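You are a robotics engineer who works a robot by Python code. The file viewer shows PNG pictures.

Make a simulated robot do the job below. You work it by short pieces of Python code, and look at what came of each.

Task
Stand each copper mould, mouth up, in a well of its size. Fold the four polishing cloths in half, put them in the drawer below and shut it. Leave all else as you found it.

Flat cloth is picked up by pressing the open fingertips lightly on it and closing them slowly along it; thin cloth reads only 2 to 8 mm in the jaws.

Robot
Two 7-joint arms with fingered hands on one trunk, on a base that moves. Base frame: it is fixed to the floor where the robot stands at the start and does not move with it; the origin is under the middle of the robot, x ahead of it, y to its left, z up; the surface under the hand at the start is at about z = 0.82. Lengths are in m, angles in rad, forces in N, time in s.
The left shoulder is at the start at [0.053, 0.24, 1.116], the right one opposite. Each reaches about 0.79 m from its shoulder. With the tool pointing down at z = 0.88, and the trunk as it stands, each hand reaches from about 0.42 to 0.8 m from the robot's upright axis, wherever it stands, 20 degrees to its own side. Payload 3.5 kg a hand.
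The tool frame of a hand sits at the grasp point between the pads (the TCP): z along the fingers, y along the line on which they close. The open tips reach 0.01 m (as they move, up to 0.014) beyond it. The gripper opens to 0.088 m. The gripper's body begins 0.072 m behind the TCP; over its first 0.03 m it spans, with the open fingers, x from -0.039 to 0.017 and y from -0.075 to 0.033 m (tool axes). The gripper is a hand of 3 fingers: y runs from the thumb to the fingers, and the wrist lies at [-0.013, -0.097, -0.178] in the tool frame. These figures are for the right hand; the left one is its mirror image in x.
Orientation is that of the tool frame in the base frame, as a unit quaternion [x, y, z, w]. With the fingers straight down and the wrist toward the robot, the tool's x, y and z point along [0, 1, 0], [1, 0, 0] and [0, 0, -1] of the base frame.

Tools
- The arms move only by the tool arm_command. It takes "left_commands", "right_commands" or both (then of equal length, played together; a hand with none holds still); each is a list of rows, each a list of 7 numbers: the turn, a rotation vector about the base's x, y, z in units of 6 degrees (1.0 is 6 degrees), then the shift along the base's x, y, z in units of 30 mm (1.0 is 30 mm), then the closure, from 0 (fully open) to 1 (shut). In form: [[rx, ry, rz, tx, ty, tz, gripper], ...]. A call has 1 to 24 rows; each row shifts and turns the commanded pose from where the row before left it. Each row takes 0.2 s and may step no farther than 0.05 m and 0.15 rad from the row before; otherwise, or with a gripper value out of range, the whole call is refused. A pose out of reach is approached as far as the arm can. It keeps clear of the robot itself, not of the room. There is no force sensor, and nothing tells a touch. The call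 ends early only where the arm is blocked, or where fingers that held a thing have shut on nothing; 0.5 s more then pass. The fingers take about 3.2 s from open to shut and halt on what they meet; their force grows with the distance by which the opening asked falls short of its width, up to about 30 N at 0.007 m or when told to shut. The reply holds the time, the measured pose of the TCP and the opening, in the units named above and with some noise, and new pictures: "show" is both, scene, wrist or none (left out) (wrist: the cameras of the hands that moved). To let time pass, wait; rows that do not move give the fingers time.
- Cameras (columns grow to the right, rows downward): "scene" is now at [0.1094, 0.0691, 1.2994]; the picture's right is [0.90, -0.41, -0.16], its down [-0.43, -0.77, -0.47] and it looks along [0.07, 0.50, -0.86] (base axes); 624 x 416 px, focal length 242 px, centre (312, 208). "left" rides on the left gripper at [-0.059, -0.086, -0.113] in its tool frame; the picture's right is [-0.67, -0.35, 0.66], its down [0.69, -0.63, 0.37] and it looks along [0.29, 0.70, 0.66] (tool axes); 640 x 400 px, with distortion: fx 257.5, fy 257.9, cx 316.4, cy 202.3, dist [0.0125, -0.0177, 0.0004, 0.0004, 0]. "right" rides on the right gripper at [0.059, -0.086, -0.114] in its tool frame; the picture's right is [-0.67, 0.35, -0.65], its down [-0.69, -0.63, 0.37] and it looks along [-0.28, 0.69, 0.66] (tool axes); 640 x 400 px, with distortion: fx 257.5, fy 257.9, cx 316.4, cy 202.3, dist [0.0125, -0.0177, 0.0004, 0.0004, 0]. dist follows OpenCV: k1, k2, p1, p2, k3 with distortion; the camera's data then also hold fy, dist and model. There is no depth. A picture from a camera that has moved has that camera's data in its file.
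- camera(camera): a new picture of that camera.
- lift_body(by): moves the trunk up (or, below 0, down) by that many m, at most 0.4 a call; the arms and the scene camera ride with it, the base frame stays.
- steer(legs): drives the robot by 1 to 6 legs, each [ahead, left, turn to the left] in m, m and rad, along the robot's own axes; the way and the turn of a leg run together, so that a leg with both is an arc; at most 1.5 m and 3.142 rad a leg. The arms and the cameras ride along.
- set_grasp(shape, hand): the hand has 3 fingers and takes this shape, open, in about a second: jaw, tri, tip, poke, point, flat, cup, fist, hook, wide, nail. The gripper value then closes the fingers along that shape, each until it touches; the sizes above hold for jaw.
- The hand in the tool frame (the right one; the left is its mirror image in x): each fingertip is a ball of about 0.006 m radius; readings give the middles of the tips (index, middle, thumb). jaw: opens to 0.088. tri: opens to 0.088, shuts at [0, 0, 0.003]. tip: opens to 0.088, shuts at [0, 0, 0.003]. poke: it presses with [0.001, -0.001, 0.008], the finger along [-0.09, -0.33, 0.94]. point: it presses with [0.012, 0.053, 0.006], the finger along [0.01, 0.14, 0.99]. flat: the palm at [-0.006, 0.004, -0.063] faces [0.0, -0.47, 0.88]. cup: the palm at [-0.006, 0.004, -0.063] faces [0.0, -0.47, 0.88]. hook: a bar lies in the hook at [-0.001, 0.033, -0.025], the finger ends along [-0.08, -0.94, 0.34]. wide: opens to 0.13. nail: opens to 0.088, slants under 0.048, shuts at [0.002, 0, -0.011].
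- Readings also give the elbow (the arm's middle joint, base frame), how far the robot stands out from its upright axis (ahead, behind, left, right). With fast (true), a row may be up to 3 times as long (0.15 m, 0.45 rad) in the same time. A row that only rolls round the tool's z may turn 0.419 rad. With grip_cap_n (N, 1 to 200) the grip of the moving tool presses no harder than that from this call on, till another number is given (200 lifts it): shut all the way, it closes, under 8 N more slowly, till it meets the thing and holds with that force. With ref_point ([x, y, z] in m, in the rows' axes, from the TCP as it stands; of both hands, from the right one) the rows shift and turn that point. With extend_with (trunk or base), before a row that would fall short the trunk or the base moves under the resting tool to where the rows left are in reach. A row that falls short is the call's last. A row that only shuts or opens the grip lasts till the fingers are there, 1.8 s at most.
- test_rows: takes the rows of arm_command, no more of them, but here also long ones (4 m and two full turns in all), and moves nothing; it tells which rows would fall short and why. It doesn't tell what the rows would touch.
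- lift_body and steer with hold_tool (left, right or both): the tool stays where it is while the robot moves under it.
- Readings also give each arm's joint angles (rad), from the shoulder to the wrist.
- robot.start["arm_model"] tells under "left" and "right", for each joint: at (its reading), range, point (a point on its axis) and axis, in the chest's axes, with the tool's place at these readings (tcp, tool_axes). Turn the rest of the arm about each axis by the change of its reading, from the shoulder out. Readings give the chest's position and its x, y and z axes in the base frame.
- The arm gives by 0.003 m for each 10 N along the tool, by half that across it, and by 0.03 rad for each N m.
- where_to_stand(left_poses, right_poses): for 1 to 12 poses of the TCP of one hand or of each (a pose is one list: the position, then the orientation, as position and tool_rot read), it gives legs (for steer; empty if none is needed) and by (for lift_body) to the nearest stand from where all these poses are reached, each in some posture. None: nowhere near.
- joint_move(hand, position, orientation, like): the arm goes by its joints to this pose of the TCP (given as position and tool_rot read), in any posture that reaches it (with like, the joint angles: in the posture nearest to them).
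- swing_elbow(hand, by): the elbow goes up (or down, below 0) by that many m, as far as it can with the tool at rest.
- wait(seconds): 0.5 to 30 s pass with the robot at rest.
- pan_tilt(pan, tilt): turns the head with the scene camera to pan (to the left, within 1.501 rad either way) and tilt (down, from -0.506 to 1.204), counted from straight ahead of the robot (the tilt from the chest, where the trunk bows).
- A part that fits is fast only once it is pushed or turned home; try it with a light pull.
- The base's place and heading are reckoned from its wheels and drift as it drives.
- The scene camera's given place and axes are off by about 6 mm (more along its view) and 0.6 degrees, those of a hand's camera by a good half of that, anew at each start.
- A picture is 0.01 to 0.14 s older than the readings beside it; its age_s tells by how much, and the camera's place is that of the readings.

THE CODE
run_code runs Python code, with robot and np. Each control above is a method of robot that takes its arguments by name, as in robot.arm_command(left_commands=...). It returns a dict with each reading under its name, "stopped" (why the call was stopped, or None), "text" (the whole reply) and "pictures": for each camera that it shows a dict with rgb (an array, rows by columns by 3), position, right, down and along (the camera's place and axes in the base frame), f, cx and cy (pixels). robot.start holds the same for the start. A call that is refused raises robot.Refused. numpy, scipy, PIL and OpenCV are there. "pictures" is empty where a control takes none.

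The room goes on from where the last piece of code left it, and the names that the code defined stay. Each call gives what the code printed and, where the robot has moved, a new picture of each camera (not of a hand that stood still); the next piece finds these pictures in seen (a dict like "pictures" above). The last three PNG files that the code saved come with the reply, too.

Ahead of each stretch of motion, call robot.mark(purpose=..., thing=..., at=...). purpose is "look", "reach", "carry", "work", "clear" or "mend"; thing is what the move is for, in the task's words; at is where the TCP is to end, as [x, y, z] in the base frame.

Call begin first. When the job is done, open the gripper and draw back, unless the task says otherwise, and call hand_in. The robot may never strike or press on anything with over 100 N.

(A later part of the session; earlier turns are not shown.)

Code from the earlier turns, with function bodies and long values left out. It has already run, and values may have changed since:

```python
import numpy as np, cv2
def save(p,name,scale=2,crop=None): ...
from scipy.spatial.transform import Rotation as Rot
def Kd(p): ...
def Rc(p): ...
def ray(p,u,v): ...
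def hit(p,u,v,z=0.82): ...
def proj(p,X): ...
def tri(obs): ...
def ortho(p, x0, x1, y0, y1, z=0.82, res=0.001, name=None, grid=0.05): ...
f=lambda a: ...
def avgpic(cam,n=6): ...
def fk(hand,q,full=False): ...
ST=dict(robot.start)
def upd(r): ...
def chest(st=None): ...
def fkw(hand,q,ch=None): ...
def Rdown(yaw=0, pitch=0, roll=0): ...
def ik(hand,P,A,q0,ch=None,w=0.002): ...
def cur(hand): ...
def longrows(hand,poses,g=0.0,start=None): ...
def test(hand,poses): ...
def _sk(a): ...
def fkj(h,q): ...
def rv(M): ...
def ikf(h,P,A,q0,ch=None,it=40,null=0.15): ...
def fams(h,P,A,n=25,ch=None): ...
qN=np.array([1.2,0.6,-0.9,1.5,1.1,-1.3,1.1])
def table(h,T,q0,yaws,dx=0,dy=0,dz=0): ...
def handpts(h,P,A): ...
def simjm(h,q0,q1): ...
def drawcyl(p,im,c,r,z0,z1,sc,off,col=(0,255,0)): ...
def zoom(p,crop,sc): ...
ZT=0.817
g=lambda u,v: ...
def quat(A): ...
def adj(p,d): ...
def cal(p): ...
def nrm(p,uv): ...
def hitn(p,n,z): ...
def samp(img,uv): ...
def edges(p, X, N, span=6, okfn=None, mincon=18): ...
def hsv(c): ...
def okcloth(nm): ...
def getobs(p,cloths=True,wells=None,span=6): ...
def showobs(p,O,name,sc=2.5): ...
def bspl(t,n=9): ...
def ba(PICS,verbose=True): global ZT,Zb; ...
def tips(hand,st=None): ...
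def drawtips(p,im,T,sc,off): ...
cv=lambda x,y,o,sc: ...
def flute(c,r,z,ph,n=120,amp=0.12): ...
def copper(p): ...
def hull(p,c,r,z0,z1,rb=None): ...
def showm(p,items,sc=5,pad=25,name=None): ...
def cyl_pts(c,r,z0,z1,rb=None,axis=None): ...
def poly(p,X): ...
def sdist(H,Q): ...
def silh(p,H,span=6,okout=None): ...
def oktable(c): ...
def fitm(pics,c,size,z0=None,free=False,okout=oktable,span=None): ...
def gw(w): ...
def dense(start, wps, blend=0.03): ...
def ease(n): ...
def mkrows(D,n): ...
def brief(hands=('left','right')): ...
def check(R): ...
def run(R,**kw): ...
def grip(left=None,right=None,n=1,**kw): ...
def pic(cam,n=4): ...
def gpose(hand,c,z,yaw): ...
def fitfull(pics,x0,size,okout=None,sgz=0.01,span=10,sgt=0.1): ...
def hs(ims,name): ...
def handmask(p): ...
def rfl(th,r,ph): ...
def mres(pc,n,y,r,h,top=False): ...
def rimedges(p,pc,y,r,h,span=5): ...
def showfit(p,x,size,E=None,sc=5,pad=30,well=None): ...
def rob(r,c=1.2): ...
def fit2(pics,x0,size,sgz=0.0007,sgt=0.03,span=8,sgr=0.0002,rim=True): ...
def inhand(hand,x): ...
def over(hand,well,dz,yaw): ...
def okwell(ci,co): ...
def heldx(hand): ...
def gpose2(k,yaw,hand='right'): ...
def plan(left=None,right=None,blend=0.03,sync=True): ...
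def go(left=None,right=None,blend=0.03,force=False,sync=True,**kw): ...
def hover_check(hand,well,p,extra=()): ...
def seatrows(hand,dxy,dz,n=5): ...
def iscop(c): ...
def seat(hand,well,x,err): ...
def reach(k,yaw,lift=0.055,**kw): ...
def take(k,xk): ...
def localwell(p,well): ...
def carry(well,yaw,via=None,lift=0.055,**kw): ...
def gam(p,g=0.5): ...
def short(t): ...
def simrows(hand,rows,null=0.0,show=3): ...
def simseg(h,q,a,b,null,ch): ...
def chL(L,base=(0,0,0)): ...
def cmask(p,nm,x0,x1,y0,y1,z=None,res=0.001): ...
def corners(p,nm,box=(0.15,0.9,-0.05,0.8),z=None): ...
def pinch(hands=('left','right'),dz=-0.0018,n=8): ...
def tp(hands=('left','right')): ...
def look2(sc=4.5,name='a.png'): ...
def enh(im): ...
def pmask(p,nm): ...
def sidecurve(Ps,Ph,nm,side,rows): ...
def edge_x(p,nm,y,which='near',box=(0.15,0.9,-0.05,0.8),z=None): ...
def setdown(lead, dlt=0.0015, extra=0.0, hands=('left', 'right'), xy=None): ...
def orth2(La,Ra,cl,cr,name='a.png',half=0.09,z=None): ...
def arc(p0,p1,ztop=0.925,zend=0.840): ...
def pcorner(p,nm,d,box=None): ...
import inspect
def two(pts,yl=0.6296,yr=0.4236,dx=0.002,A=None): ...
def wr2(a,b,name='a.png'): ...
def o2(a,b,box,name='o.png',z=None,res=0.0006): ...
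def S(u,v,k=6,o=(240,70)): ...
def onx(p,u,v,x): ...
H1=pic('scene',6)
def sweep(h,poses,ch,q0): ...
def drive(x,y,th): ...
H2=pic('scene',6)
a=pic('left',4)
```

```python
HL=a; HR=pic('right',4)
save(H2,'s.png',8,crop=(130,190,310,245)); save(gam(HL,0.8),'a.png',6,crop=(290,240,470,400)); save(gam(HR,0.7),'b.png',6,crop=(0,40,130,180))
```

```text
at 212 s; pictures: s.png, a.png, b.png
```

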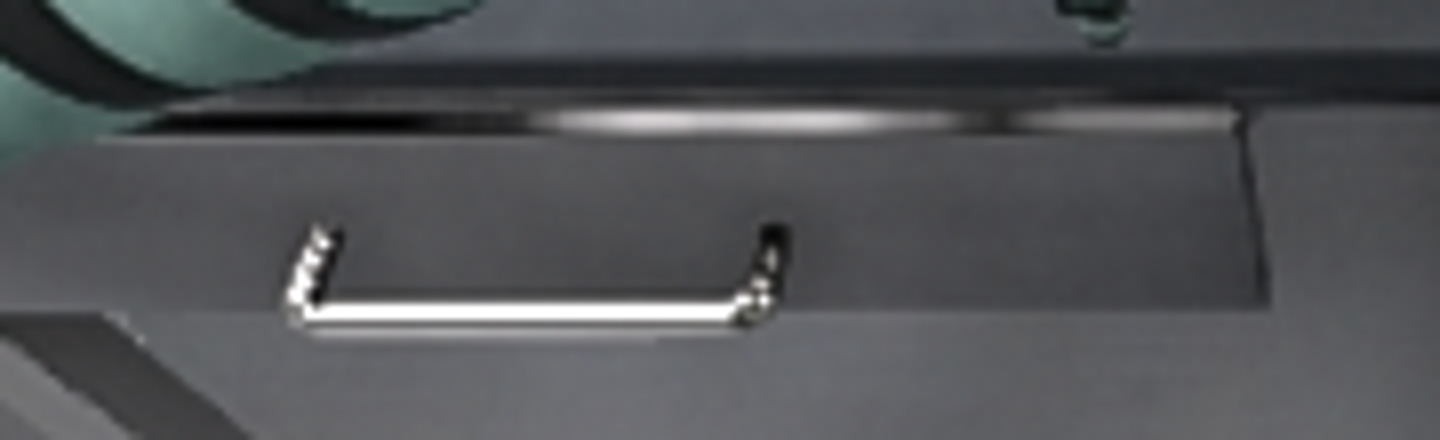

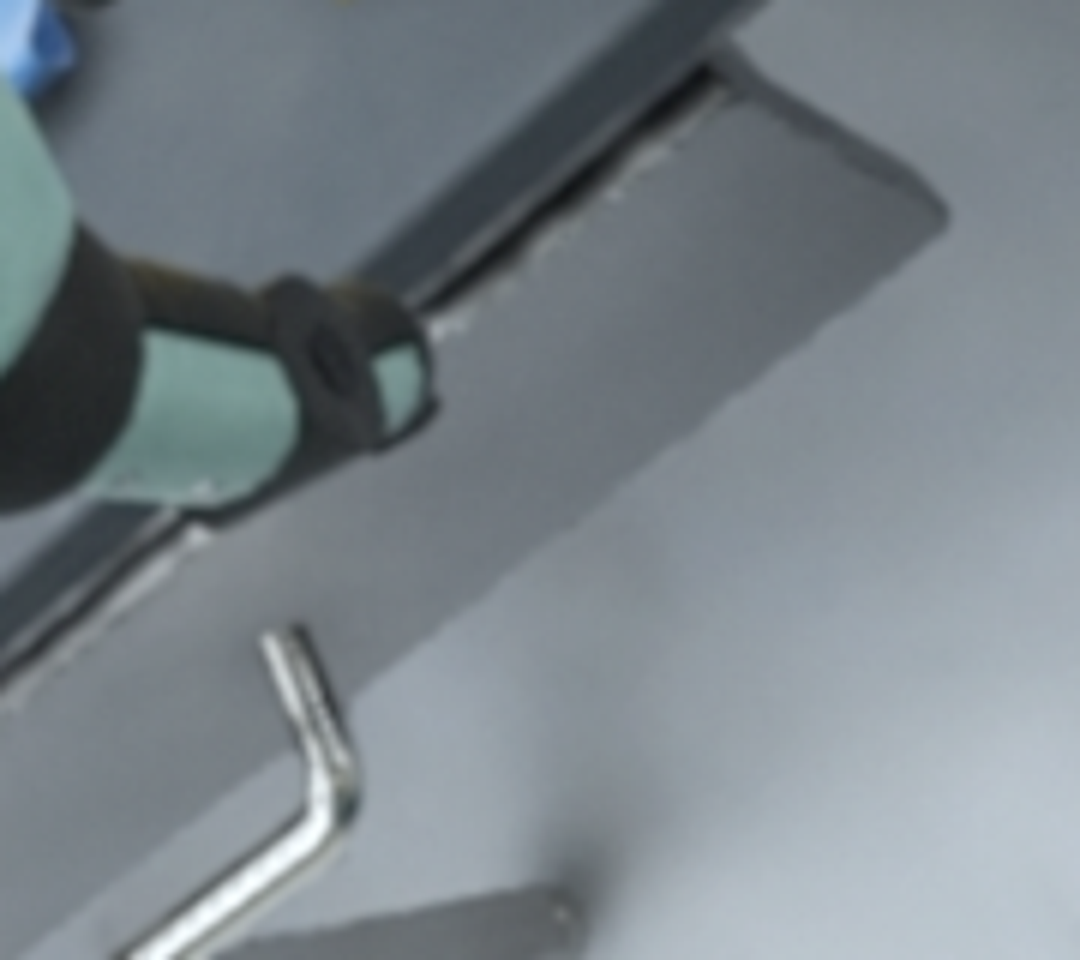

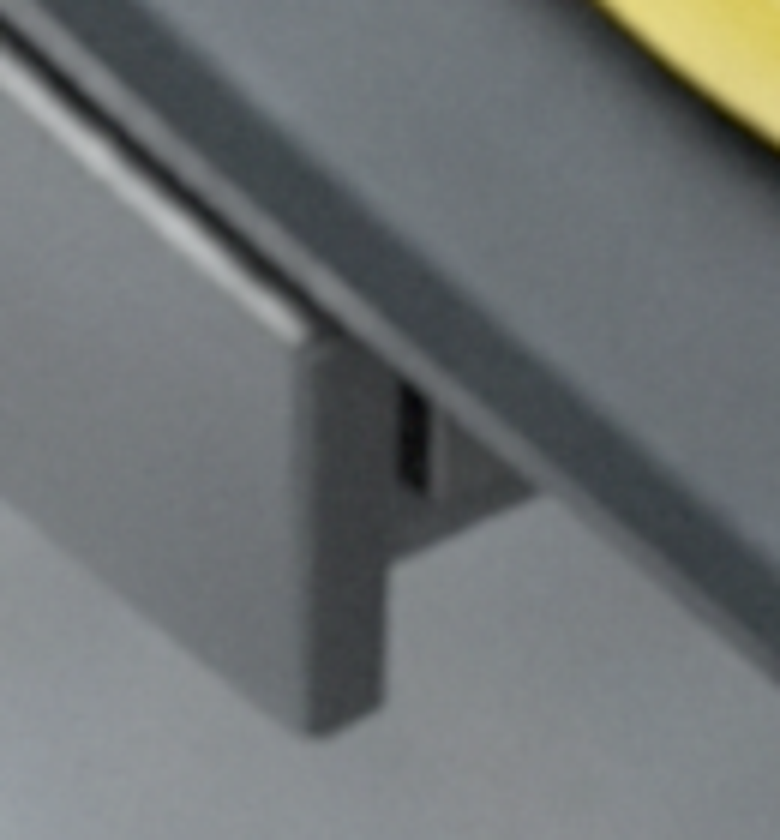

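```python
h1=lambda u,v:(cal(H1),*S(u,v,6,(180,280))); h2=lambda u,v:(cal(H2),*S(u,v,8,(130,190))); hl=lambda u,v:(cal(HL),*S(u,v,6,(290,240))); hr=lambda u,v:(cal(HR),*S(u,v,6,(0,40)))
for nm,o in (('footR',[h1(1010,186),h2(775,234),hl(282,634)]),('footR2',[h2(775,234),hl(282,634)]),('footL',[h1(587,186),h2(329,234)]),
             ('bendR',[h1(1016,286),h2(754,318),hl(341,815)]),('bendR2',[h2(754,318),hl(341,815)]),('bendL',[h1(582,288),h2(296,320)]),
             ('panel BR',[h1(1420,203),h2(1268,306),hl(948,218),hr(312,742)]),('panel BR2',[h2(1268,306),hl(948,218),hr(312,742)]),('panel TR',[h2(1240,122),hl(740,90),hr(308,345)]),('panel TRback',[hl(725,45),h2(1245,103)])):
    X,e=tri(o); print(nm,X.round(4),e)
print('inner BR',onx(cal(HR),*S(382,708,6,(0,40)),0.23))
```

```text
footR [0.2142 0.4674 0.7161] [array([-0.1, -0.7]), array([ 0.2, -0.5]), array([1. , 2.1])]
footR2 [0.2191 0.4726 0.707 ] [array([-0.3, -0.4]), array([0.9, 0.3])]
footL [0.2076 0.627  0.7131] [array([ 0.1, -0.2]), array([-0.1,  0.1])]
bendR [0.179  0.4668 0.7186] [array([-0. , -0.3]), array([-0.3, -0.4]), array([1.2, 0.9])]
bendR2 [0.18   0.4677 0.7169] [array([-0.3, -0.4]), array([1.1, 0.3])]
bendL [0.1723 0.6245 0.7149] [array([ 0.1, -0.1]), array([-0.1,  0.1])]
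panel BR [0.2214 0.2972 0.6664] [array([-1.1,  0.2]), array([ 0.4, -0.9]), array([ 3.6, -0.5]), array([-2.4, -1.8])]
panel BR2 [0.2285 0.3022 0.6475] [array([-0.5, -0. ]), array([ 1.3, -0.1]), array([ 0.6, -0.4])]
panel TR [0.226  0.2993 0.7753] [array([-0.1,  0.4]), array([ 0.1, -1.2]), array([-0.5, -0.6])]
panel TRback [0.2291 0.2964 0.7834] [array([-0.3,  0.2]), array([0.2, 0. ])]
inner BR [0.23   0.2896 0.6785]
at 212 s; pictures: none, as the robot has not moved
```

```python
bar=np.array([0.177,0.545,0.715]); AH=Rdown(2.0,40)
robot.mark(purpose='reach',thing='drawer',at=bar.tolist())
pre=bar-0.05*AH[:,2]
go(left=[((0.125,0.47,0.86),Rdown(2,22),gw(0.038),None),(bar-0.085*AH[:,2],AH,None,None),(pre,AH,None,0.025)])
HL2=pic('left',4); H3=pic('scene',4); HR2=pic('right',2); save(gam(HL2,0.8),'a.png',2); tp(('left',))
```

```text
10 rows
left [0.1458, 0.5441, 0.7531] yaw 1.8 z [ 0.645  0.024 -0.764] w 0.0384 q [-0.08  0.98 -0.47  2.04 -0.72 -0.73  1.94]
t 215.3 chest [-0.2647, 0.2066, 1.1154] [0.181 0.008 0.983] base [-0.2899, 0.2028, 0.036]
left z 0.7531 w 0.0384 [[-0.0054, 0.026, 0.0027], [0.0094, 0.0248, 0.0025], [0.0003, -0.0258, 0.0029]] [0.7618 0.7612 0.7282]
at 215 s; pictures: scene, left, a.png
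```

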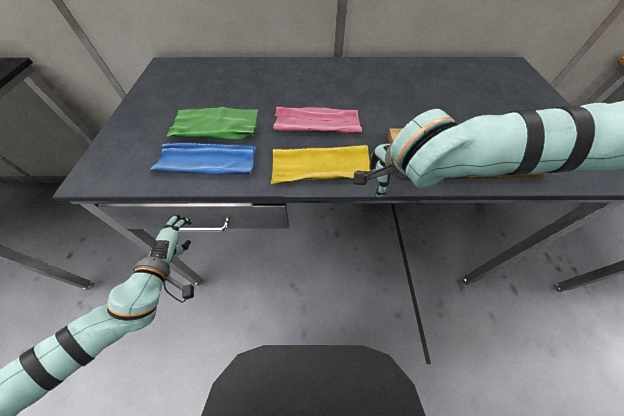

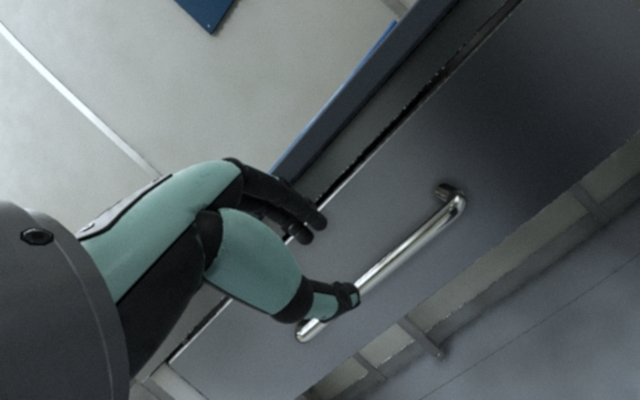

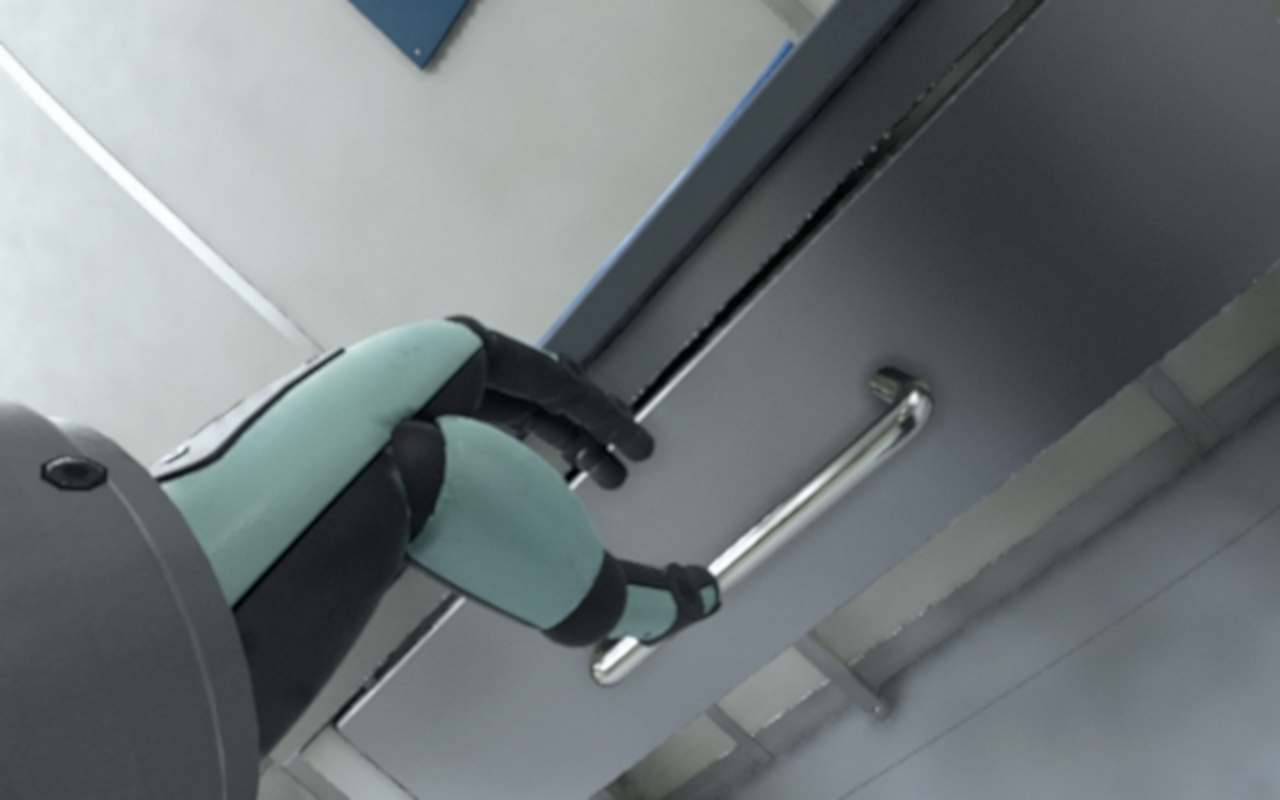

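```python
h4=lambda u,v:(cal(HL2),*S(u,v,2,(0,0)))
for nm,o in (('footR',[h2(775,234),hl(282,634),h4(884,384)]),('bendR',[h2(754,318),hl(341,815),h4(925,405)]),('bendL',[h2(296,320),h4(598,676)])):
    X,e=tri(o); print(nm,X.round(4),e)
# bar as a line: intersect the viewing planes
def plane(o1,o2):
    p=o1[0]; n=np.cross(ray(*o1),ray(*o2)); n/=np.linalg.norm(n); return n,n@np.array(p['position'])
PL=[plane(h2(320,320),h2(730,318)),plane(h4(890,437),h4(615,667)),plane(hl(310,845),hl(170,955))]
for y in (0.48,0.545,0.61):
    for idx in ((0,1),(1,2)):
        M=np.array([[PL[i][0][0],PL[i][0][2]] for i in idx]); bb=np.array([PL[i][1]-PL[i][0][1]*y for i in idx]); print(y,idx,np.linalg.solve(M,bb).round(4))
```

```text
footR [0.2178 0.4712 0.7106] [array([-0.3, -0.6]), array([0.4, 0.7]), array([1.5, 0.1])]
bendR [0.1815 0.4699 0.7119] [array([-0.4, -0. ]), array([ 1.7, -0.5]), array([-2.2, -0.4])]
bendL [0.1734 0.6256 0.7132] [array([-0., -0.]), array([ 0.1, -0.1])]
0.48 (0, 1) [0.1822 0.7096]
0.48 (1, 2) [0.1812 0.7101]
0.545 (0, 1) [0.1788 0.7103]
0.545 (1, 2) [0.1766 0.7112]
0.61 (0, 1) [0.1754 0.7109]
0.61 (1, 2) [0.172  0.7124]
at 215 s; pictures: none, as the robot has not moved
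```

```python
g=cal(H3)['rgb'].astype(float).mean(2)
E=[]
for u in (70,90,110,130,220,250,280,310,340):
    col=g[190:210,u-2:u+3].mean(1); d=np.diff(col); k=d.argmin(); E.append(hit(cal(H3),u,190+k+0.5,ZT))
E=np.array(E); print(E[:,:2].round(3)); print(np.polyfit(E[:,1],E[:,0],1))
bar=np.array([0.178,0.545,0.711]); AH=Rdown(2.3,40); tg=bar+0.006*AH[:,2]
go(left=[(bar-0.025*AH[:,2],AH,gw(0.03),0.015),(tg,AH,None,0.012)],blend=0.01)
a=pic('left',2); save(gam(a,0.8),'a.png',4,crop=(240,130,480,340))
```

```text
[[0.195 0.819]
 [0.197 0.771]
 [0.176 0.71 ]
 [0.178 0.662]
 [0.187 0.447]
 [0.187 0.375]
 [0.19  0.303]
 [0.223 0.233]
 [0.226 0.159]]
[-0.0447  0.2177]
6 rows
left [0.1817, 0.5452, 0.7062] yaw 2.3 z [ 0.637  0.025 -0.771] w 0.029 q [ 0.05  0.86 -0.52  1.8  -0.85 -0.64  2.  ]
t 216.7 chest [-0.2643, 0.2065, 1.1155] [0.181 0.008 0.983] base [-0.2899, 0.2028, 0.036]
at 217 s; pictures: scene, left, a.png
```

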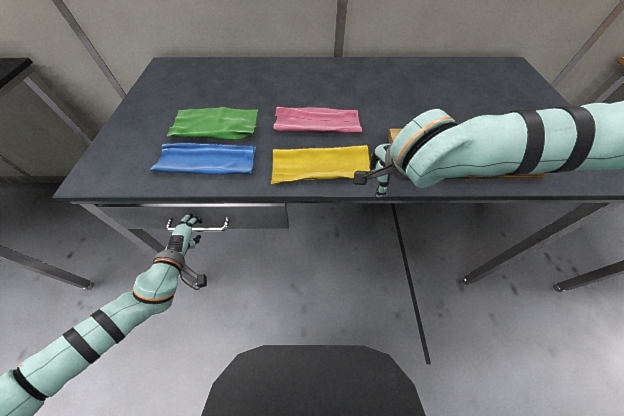

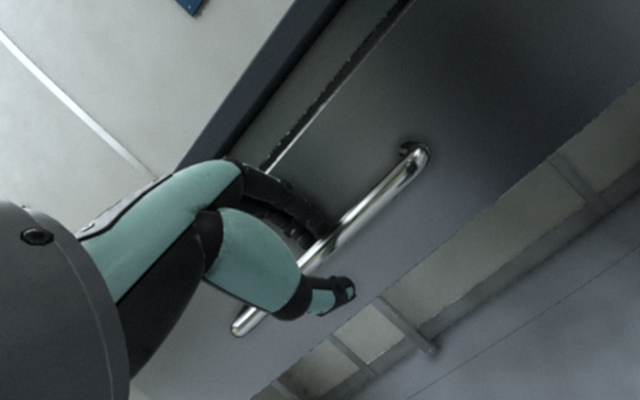

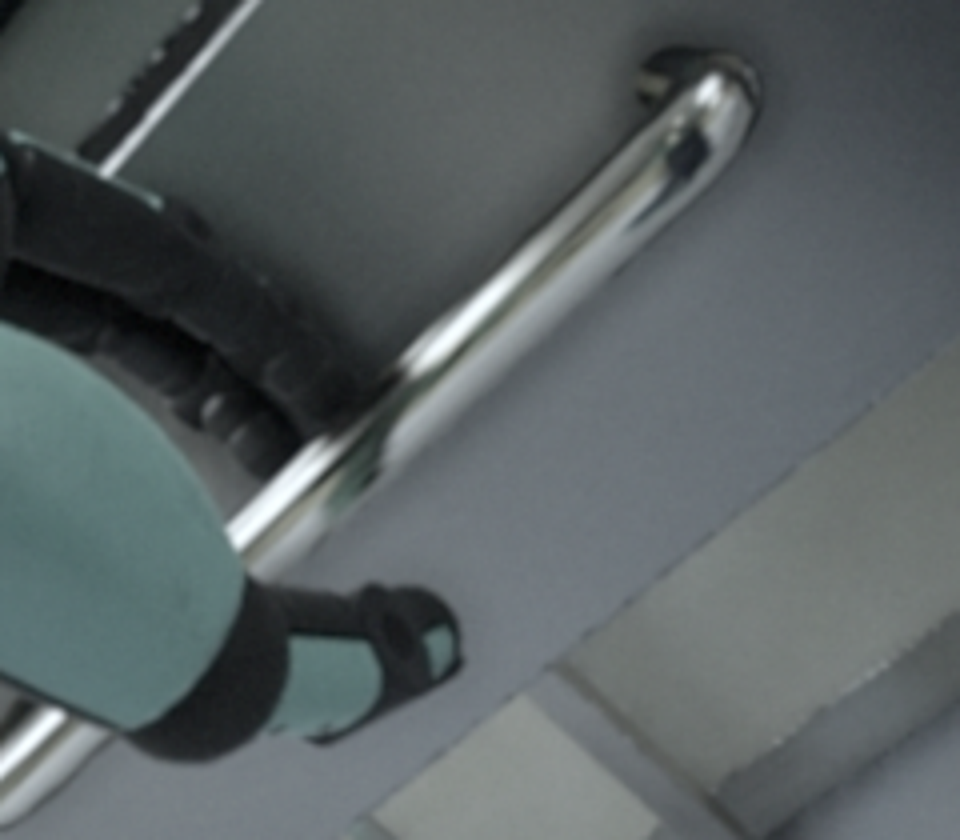

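```python
grip(left=1)
P0h,A0h=cur('left'); dd=-np.array([np.cos(0.041),np.sin(0.041),0])
robot.mark(purpose='work',thing='drawer',at=(P0h+0.27*dd).tolist())
go(left=[(P0h+0.03*dd,None,None,0.008)]); tp(('left',)); print(cur('left')[0]-(P0h+0.03*dd))
a=pic('left',2); save(gam(a,0.8),'a.png',4,crop=(240,130,480,340))
```

```text
left width 0.001 [[-0.0042, 0.0052, 0.0021], [0.0085, 0.0008, 0.0023], [-0.0009, -0.0031, 0.0005]]
5 rows
left [0.1533, 0.5447, 0.7012] yaw 2.5 z [ 0.64   0.024 -0.768] w 0.0006 q [-0.04  0.86 -0.51  1.85 -0.93 -0.66  2.06]
t 220.2 chest [-0.2623, 0.2079, 1.1148] [0.184 0.009 0.983] base [-0.2899, 0.2028, 0.036]
left z 0.7012 w 0.0006 [[-0.0042, 0.0052, 0.0021], [0.0085, 0.0008, 0.0023], [-0.0009, -0.0031, 0.0005]] [0.6969 0.6939 0.6928]
[ 0.001  -0.0001  0.0001]
at 220 s; pictures: scene, left, a.png
```

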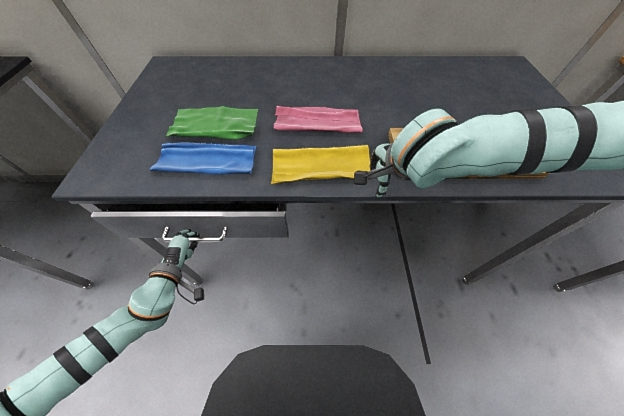

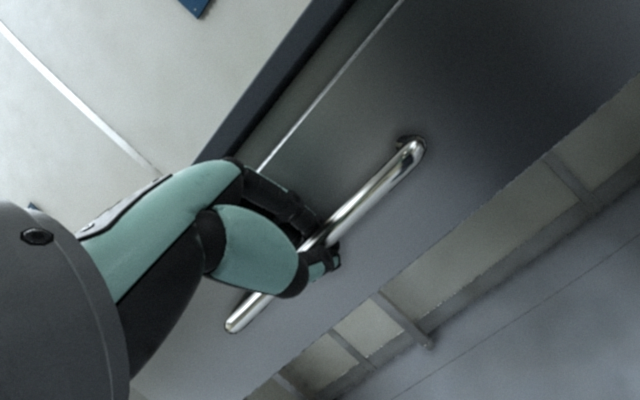

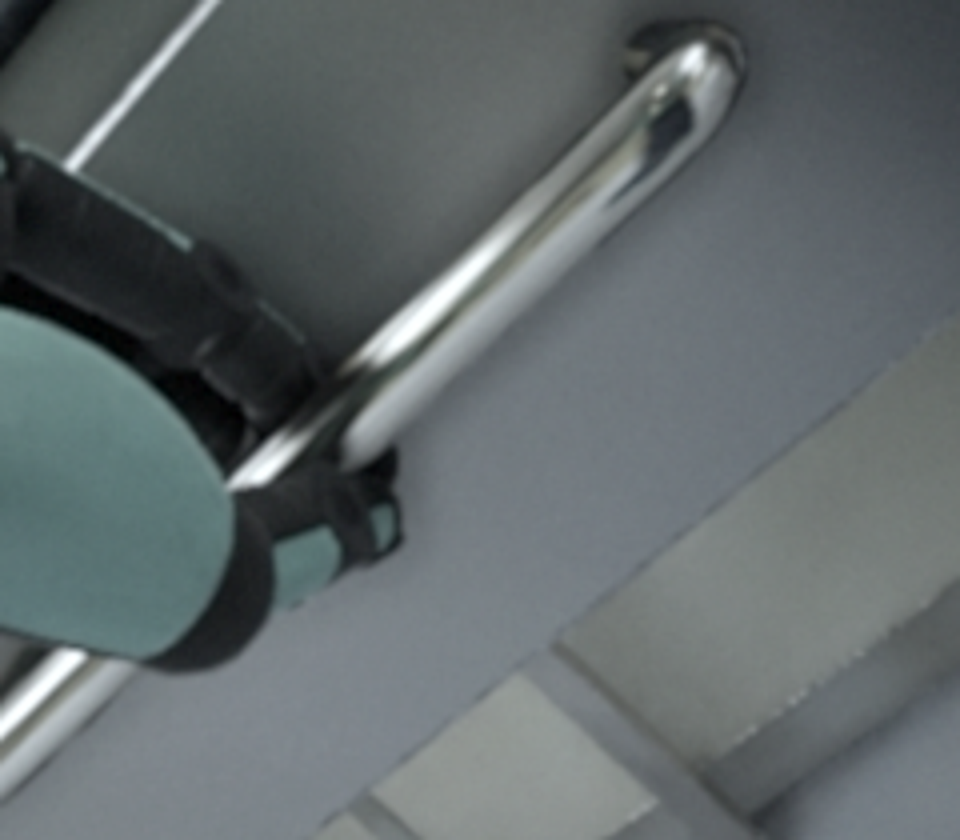

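```python
P=cur('left')[0]
go(left=[(P+0.17*dd+[0,0,-0.003],None,None,0.025)]); tp(('left',)); print(cur('left')[0]-(P+0.17*dd))
sc=pic('scene',3); save(gam(sc,0.7),'s.png',4,crop=(0,170,320,370)); b=pic('right',2)
```

```text
8 rows
left [-0.0171, 0.537, 0.7005] yaw 2.4 z [ 0.642  0.022 -0.767] w 0.0006 q [-0.52  0.92 -0.52  2.05 -1.41 -0.84  2.46]
t 222.2 chest [-0.2649, 0.2073, 1.1162] [0.18  0.008 0.984] base [-0.2899, 0.2028, 0.036]
left z 0.7005 w 0.0006 [[-0.0042, 0.0052, 0.0021], [0.0073, -0.0001, 0.0026], [-0.0009, -0.0031, 0.0005]] [0.6962 0.6924 0.6921]
[-0.0005 -0.0007 -0.0007]
at 222 s; pictures: scene, left, s.png
```

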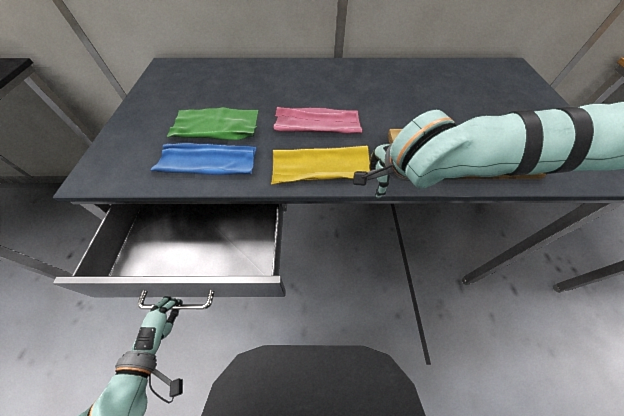

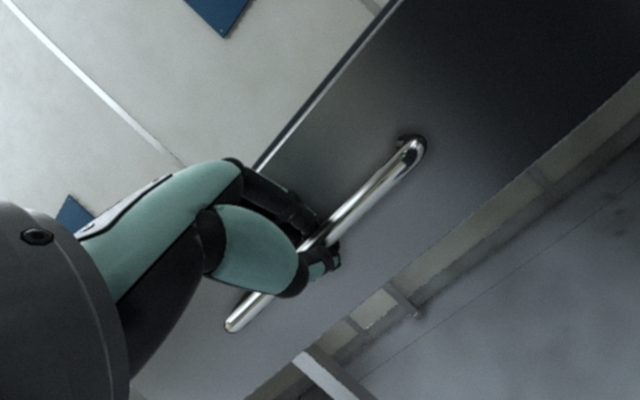

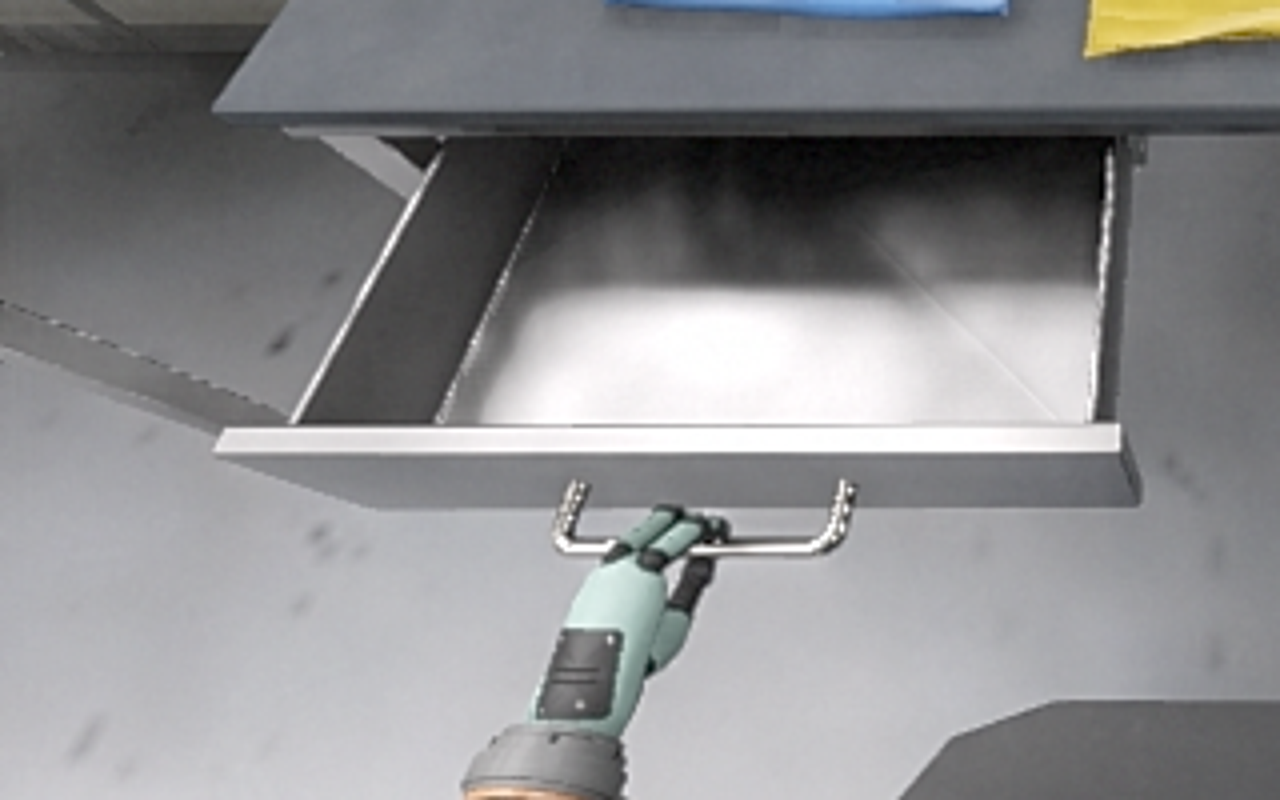

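```python
D1=pic('scene',6); b=pic('right',6); save(gam(b,0.6),'b.png',3,crop=(0,0,320,300))
d1=lambda u,v:(cal(D1),*S(u,v,4,(0,170)))
for nm,uv,z in (('panel top front L',(214,450),0.777),('panel top back L',(226,430),0.777),('panel top front R',(1120,449),0.777),('panel top back R',(1120,424),0.777),('Lwall top near',(294,424),0.765),('Lwall top far',(444,140),0.765),('Rwall top near',(1092,420),0.765),('Rwall top far',(1112,140),0.765)):
    print(nm,hit(*d1(*uv),z).round(4))
for z in (0.65,0.66,0.67,0.68): print(z,hit(*d1(440,422),z).round(4),hit(*d1(568,140),z).round(4))
print(D1['position'])
```

```text
panel top front L [0.0035 0.7799 0.777 ]
panel top back L [0.0144 0.7802 0.777 ]
panel top front R [0.025  0.2903 0.777 ]
panel top back R [0.0386 0.2919 0.777 ]
Lwall top near [0.0226 0.7571 0.765 ]
Lwall top far [0.2151 0.7694 0.765 ]
Rwall top near [0.044  0.3097 0.765 ]
Rwall top far [0.2344 0.3214 0.765 ]
0.65 [0.0603 0.7744 0.65  ] [0.2927 0.7872 0.65  ]
0.66 [0.0574 0.7659 0.66  ] [0.2863 0.7784 0.66  ]
0.67 [0.0546 0.7573 0.67  ] [0.2799 0.7696 0.67  ]
0.68 [0.0517 0.7487 0.68  ] [0.2734 0.7609 0.68  ]
[-0.1242  0.213   1.3028]
at 222 s; pictures: b.png
```

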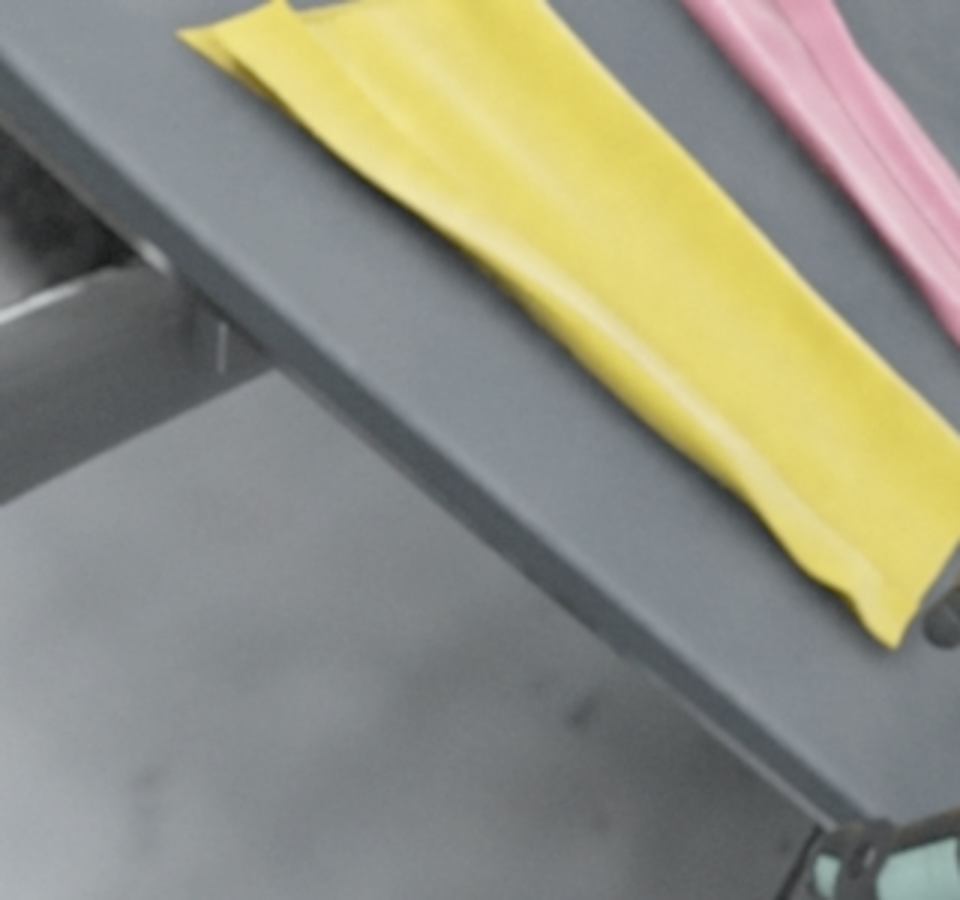

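```python
P=cur('left')[0]
go(left=[(P+0.04*dd,None,None,0.009)],grip_cap_n=14); e=cur('left')[0]-(P+0.04*dd); print(e, ST['left_grip_width'])
if abs(e[0])<0.003:
    go(left=[(P+0.08*dd,None,None,0.009)]); print(cur('left')[0]-(P+0.08*dd), ST['left_grip_width'])
tp(('left',)); sc=pic('scene',3); save(gam(sc,0.7),'s.png',4,crop=(0,170,320,410))
```

```text
6 rows
left [-0.0562, 0.535, 0.7015] yaw 2.4 z [ 0.641  0.024 -0.768] w 0.0003 q [-0.62  0.93 -0.54  2.06 -1.51 -0.91  2.57]
t 223.6 chest [-0.2649, 0.2069, 1.1162] [0.18  0.008 0.984] base [-0.2899, 0.2028, 0.036]
[ 0.0009 -0.0004  0.001 ] 0.0003
6 rows
left [-0.0973, 0.5334, 0.7013] yaw 2.4 z [ 0.641  0.024 -0.768] w 0.0006 q [-0.71  0.94 -0.56  2.05 -1.61 -1.    2.69]
t 225.1 chest [-0.2652, 0.2067, 1.1162] [0.18  0.008 0.984] base [-0.2899, 0.2028, 0.036]
[-0.0003 -0.0003  0.0008] 0.0006
left z 0.7013 w 0.0006 [[-0.0041, 0.0046, 0.0017], [0.0093, 0.0006, 0.0033], [-0.001, -0.0037, 0.0011]] [0.697  0.6931 0.6921]
at 225 s; pictures: scene, left, s.png
```

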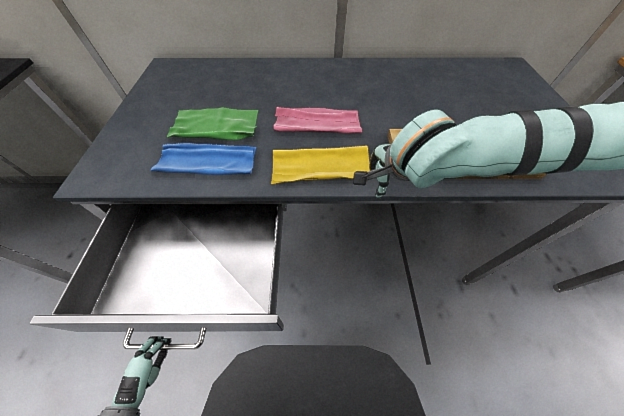

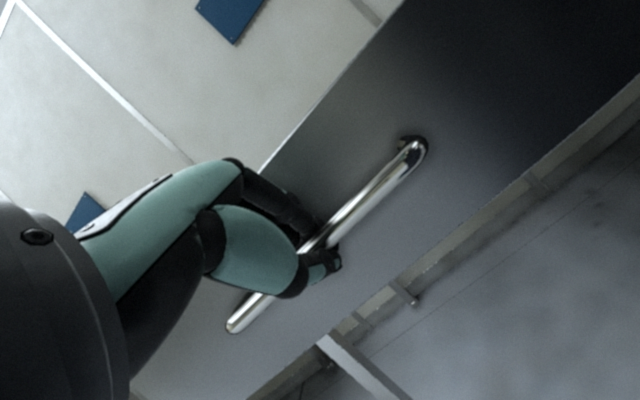

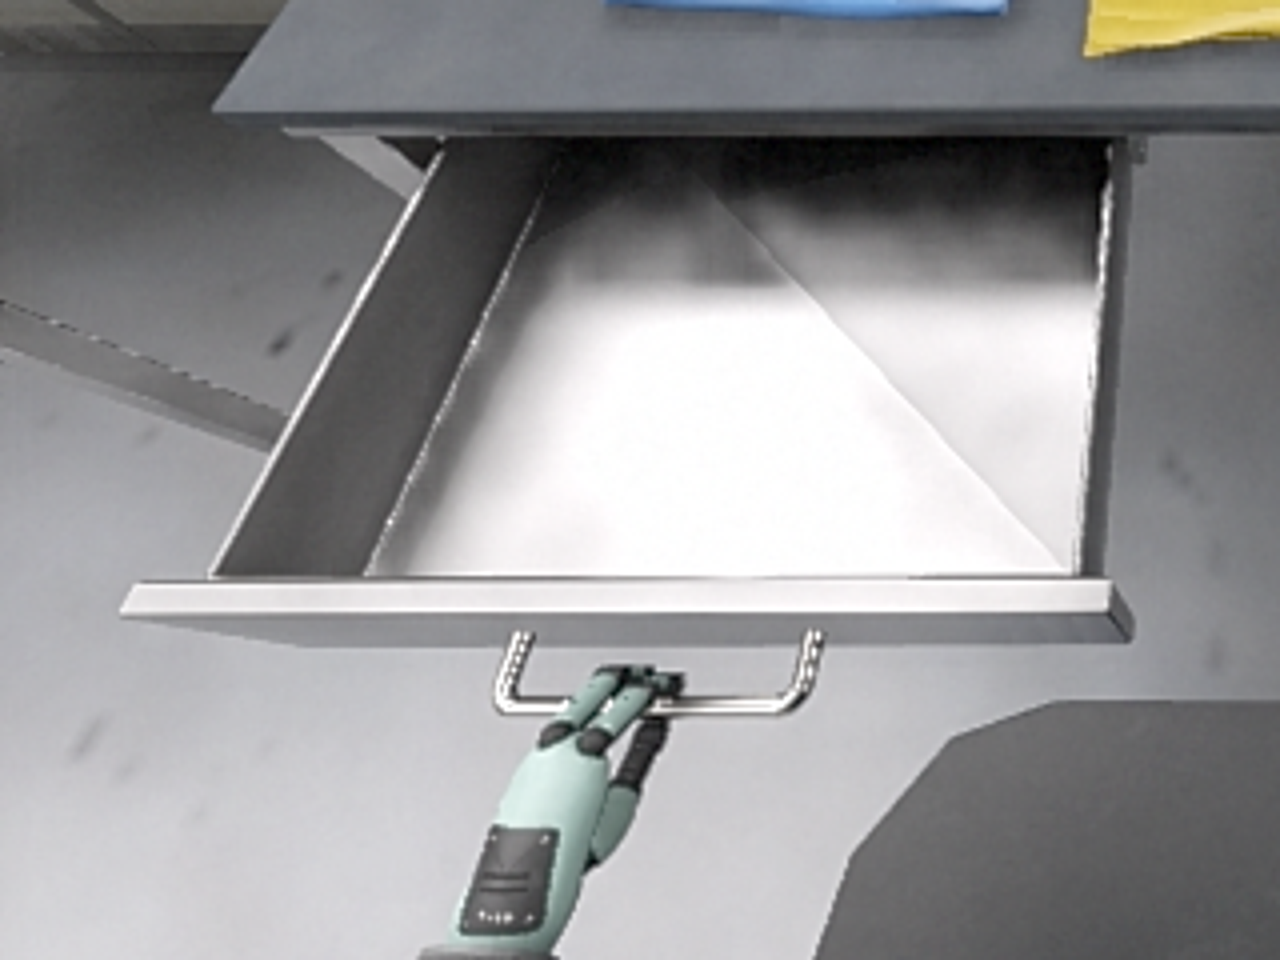

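```python
D2=pic('scene',6); ortho(cal(D2),0.2,0.62,0.0,0.72,z=ZT+0.004,res=0.0006,name='o.png',grid=0.02)
for nm in ('yellow','pink','blue','green'):
    try: print(nm,corners(cal(D2),nm,box=(0.22,0.62,0.04,0.72),z=ZT+0.004))
    except Exception as e: print(nm,e)
P,A=cur('left')
wp=[(P-0.04*A[:,2],A,None,0.02),((-0.125,0.63,0.82),Rdown(2,42),None,None),((0.0,0.60,0.865),Rdown(3,35),None,None),((0.22,0.42,0.90),Rdown(5,15),None,None),((0.37,0.312,0.875),Rdown(6,0),None,None)]
R=plan(left=wp); print(check(R)[1]); o=simrows('left',R['left'],null=0.03,show=2)
```

```text
yellow ({'NL': array([0.248, 0.338]), 'NR': array([0.3  , 0.087]), 'FR': array([0.402, 0.085]), 'FL': array([0.372, 0.349])}, 0.029894999999999998)
pink ({'NL': array([0.458, 0.359]), 'NR': array([0.456, 0.095]), 'FR': array([0.562, 0.107]), 'FL': array([0.57 , 0.358])}, 0.029495999999999998)
blue ({'NL': array([0.279, 0.658]), 'NR': array([0.282, 0.395]), 'FR': array([0.382, 0.402]), 'FL': array([0.373, 0.659])}, 0.027298)
green ({'NL': array([0.41 , 0.661]), 'NR': array([0.419, 0.438]), 'FR': array([0.55 , 0.428]), 'FL': array([0.535, 0.669])}, 0.032042)
left hand would fall short: row 6, 10, 11, 12, 13, 14, 15, 16, 20, 21, 22 (row 6: joint 1, 7 at its end (1 is at the shoulder); short by 0.017 m and 0.0 rad; another posture of the arm reaches the last pose; with extend_with the robot looks for a place from which the rows are in reach)
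left fingertips at the last pose, as now bent (base frame): [[0.373, 0.309, 0.874], [0.368, 0.321, 0.873], [0.364, 0.311, 0.875]]
1 [-0.116  0.534  0.725] q [-0.79  1.   -0.55  2.12 -1.6  -1.05  2.7 ] m 0.3 e 0.0 sh [-0.251  0.444  1.119] elb [-0.433  0.666  1.023]
3 [-0.124  0.579  0.774] q [-0.97  1.19 -0.4   2.2  -1.54 -1.16  2.87] m 0.14 e 0.0 sh [-0.253  0.443  1.122] elb [-0.419  0.693  1.089]
5 [-0.109  0.625  0.825] q [-1.14  1.43 -0.12  2.27 -1.38 -1.3   2.99] m 0.01 e 0.041 sh [-0.254  0.442  1.125] elb [-0.371  0.72   1.147]
7 [-0.039  0.609  0.851] q [-1.14  1.43  0.15  2.43 -1.1  -0.99  2.71] m 0.01 e 0.035 sh [-0.254  0.442  1.125] elb [-0.363  0.723  1.15 ]
9 [0.027 0.578 0.869] q [-0.93  1.56  0.15  2.5  -0.51 -0.99  2.33] m 0.01 e 0.019 sh [-0.252  0.443  1.121] elb [-0.313  0.739  1.144]
11 [0.085 0.53  0.879] q [-0.15  1.57 -0.31  2.5   0.11 -1.19  2.01] m 0.01 e 0.047 sh [-0.241  0.446  1.111] elb [-0.243  0.748  1.098]
13 [0.144 0.482 0.888] q [ 0.37  1.26 -0.51  2.5   0.6  -1.5   1.74] m 0.01 e 0.0 sh [-0.231  0.446  1.111] elb [-0.168  0.725  1.012]
15 [0.202 0.435 0.897] q [ 0.7   1.01 -0.61  2.3   0.86 -1.75  1.69] m 0.21 e 0.0 sh [-0.225  0.446  1.113] elb [-0.084  0.677  0.978]
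17 [0.263 0.389 0.893] q [ 0.92  0.81 -0.69  2.    0.97 -1.81  1.64] m 0.51 e 0.0 sh [-0.221  0.445  1.115] elb [-0.02   0.621  0.974]
19 [0.324 0.345 0.883] q [ 1.11  0.62 -0.75  1.62  1.01 -1.75  1.54] m 0.89 e 0.0 sh [-0.219  0.444  1.118] elb [0.029 0.558 0.987]
21 [0.37  0.312 0.875] q [ 1.26  0.46 -0.77  1.25  1.03 -1.64  1.4 ] m 0.86 e 0.0 sh [-0.217  0.443  1.12 ] elb [0.058 0.501 1.009]
at 225 s; pictures: scene, o.png
```

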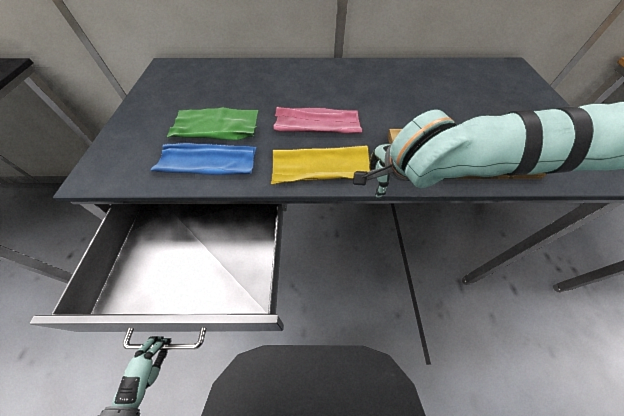

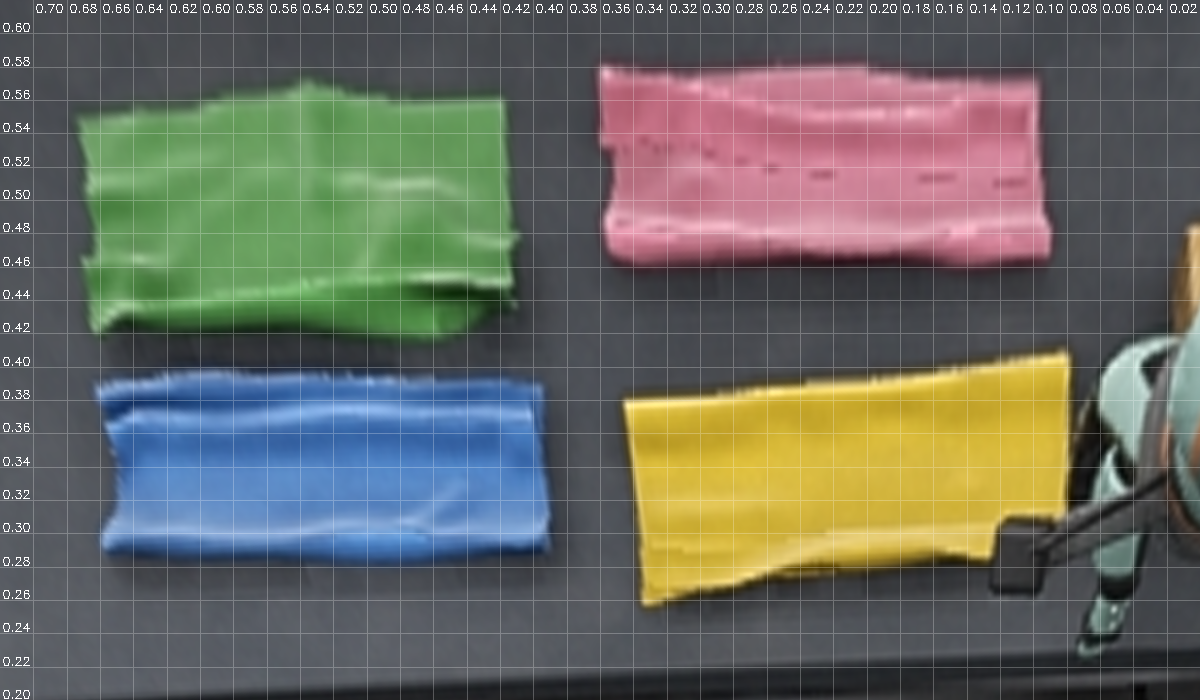

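```python
def pathscore(h,wp,null=0.03,ch=None,start=None,q0=None):
    P,A=start or cur(h); D=dense((P,A,0),wp,0.03); n=int(np.ceil(D[3][-1]/1.5)); rows=mkrows(D,max(n,3)); q=np.array(q0 if q0 is not None else ST[h+'_joint angles']); mm=9; ee=0
    for r in rows:
        P=P+np.array(r[3:6])*0.03; A=Rot.from_rotvec(np.radians(np.array(r[:3])*6)).as_matrix()@A
        q,e,m,pts=ikf(h,P,A,q,ch,it=9,null=null); mm=min(mm,m); ee=max(ee,e)
    return mm,ee,D[3][-1]
rng=np.random.default_rng(0); P,A=cur('left'); res=[]
def mk(v):
    return [(P-0.035*A[:,2],A,None,0.02),((-0.105,v[0],0.808),Rdown(v[1],v[2]),None,None),((0.0,v[3],0.822),Rdown(v[4],v[5]),None,None),((0.14,v[6],0.86),Rdown(v[7],v[8]),None,None),((0.37,0.312,0.875),Rdown(6,0),None,None)]
import time; t0=time.time(); best=None; v0=np.array([0.60,0,35,0.62,0,35,0.50,0,20.]); sg=np.array([.04,15,10,.04,15,10,.04,10,10])
def cost(v):
    m,e,T=pathscore('left',mk(v)); return -min(m,0.2)*10+e*100+T*0.05,m,e,T
best=(cost(v0),v0)
while time.time()-t0<25:
    v=best[1]+sg*rng.normal(size=9)*rng.choice([0.3,0.6,1]); c=cost(v)
    if c[0]<best[0][0]: best=(c,v)
print(best); R=plan(left=mk(best[1])); print(check(R)[1]); o=simrows('left',R['left'],null=0.03,show=2)
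```

```text
((np.float64(-1.1118378596831058), np.float64(0.2068037540595129), np.float64(4.585973723508303e-16), np.float64(17.763242806336965)), array([ 0.5474,  6.008 , 49.818 ,  0.5399, -6.2822, 52.6243,  0.5349,  2.5244, 53.6459]))
every row is in reach
left fingertips at the last pose, as now bent (base frame): [[0.374, 0.309, 0.874], [0.368, 0.321, 0.873], [0.364, 0.311, 0.875]]
1 [-0.115  0.533  0.727] q [-0.79  1.   -0.55  2.13 -1.59 -1.05  2.69] m 0.31 e 0.0 sh [-0.251  0.444  1.119] elb [-0.433  0.666  1.024]
3 [-0.102  0.545  0.799] q [-0.91  1.05 -0.45  2.28 -1.58 -1.2   2.74] m 0.23 e 0.0 sh [-0.252  0.444  1.12 ] elb [-0.441  0.671  1.054]
5 [-0.027  0.542  0.818] q [-0.72  1.17 -0.38  2.3  -1.5  -1.05  2.7 ] m 0.21 e 0.0 sh [-0.25   0.444  1.118] elb [-0.389  0.703  1.044]
7 [0.049 0.538 0.835] q [-0.5   1.14 -0.34  2.3  -1.27 -0.88  2.47] m 0.21 e 0.0 sh [-0.247  0.445  1.114] elb [-0.353  0.708  1.008]
9 [0.125 0.534 0.856] q [-0.22  1.04 -0.35  2.28 -0.88 -0.84  2.09] m 0.23 e 0.0 sh [-0.242  0.446  1.112] elb [-0.304  0.7    0.959]
11 [0.187 0.489 0.863] q [ 0.15  0.99 -0.47  2.28 -0.19 -1.07  1.65] m 0.23 e 0.0 sh [-0.235  0.446  1.11 ] elb [-0.213  0.69   0.932]
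13 [0.243 0.435 0.867] q [ 0.52  0.82 -0.56  2.16  0.33 -1.4   1.48] m 0.36 e 0.0 sh [-0.228  0.446  1.111] elb [-0.115  0.648  0.916]
15 [0.3  0.38 0.87] q [ 0.82  0.62 -0.58  1.86  0.66 -1.65  1.42] m 0.65 e 0.0 sh [-0.223  0.445  1.114] elb [-0.03   0.582  0.925]
17 [0.356 0.326 0.874] q [ 1.11  0.41 -0.59  1.4   0.87 -1.73  1.35] m 0.81 e 0.0 sh [-0.219  0.444  1.118] elb [0.036 0.505 0.967]
18 [0.37  0.312 0.875] q [ 1.19  0.36 -0.59  1.24  0.91 -1.72  1.31] m 0.76 e 0.0 sh [-0.218  0.444  1.119] elb [0.05  0.483 0.984]
at 225 s; pictures: scene
```

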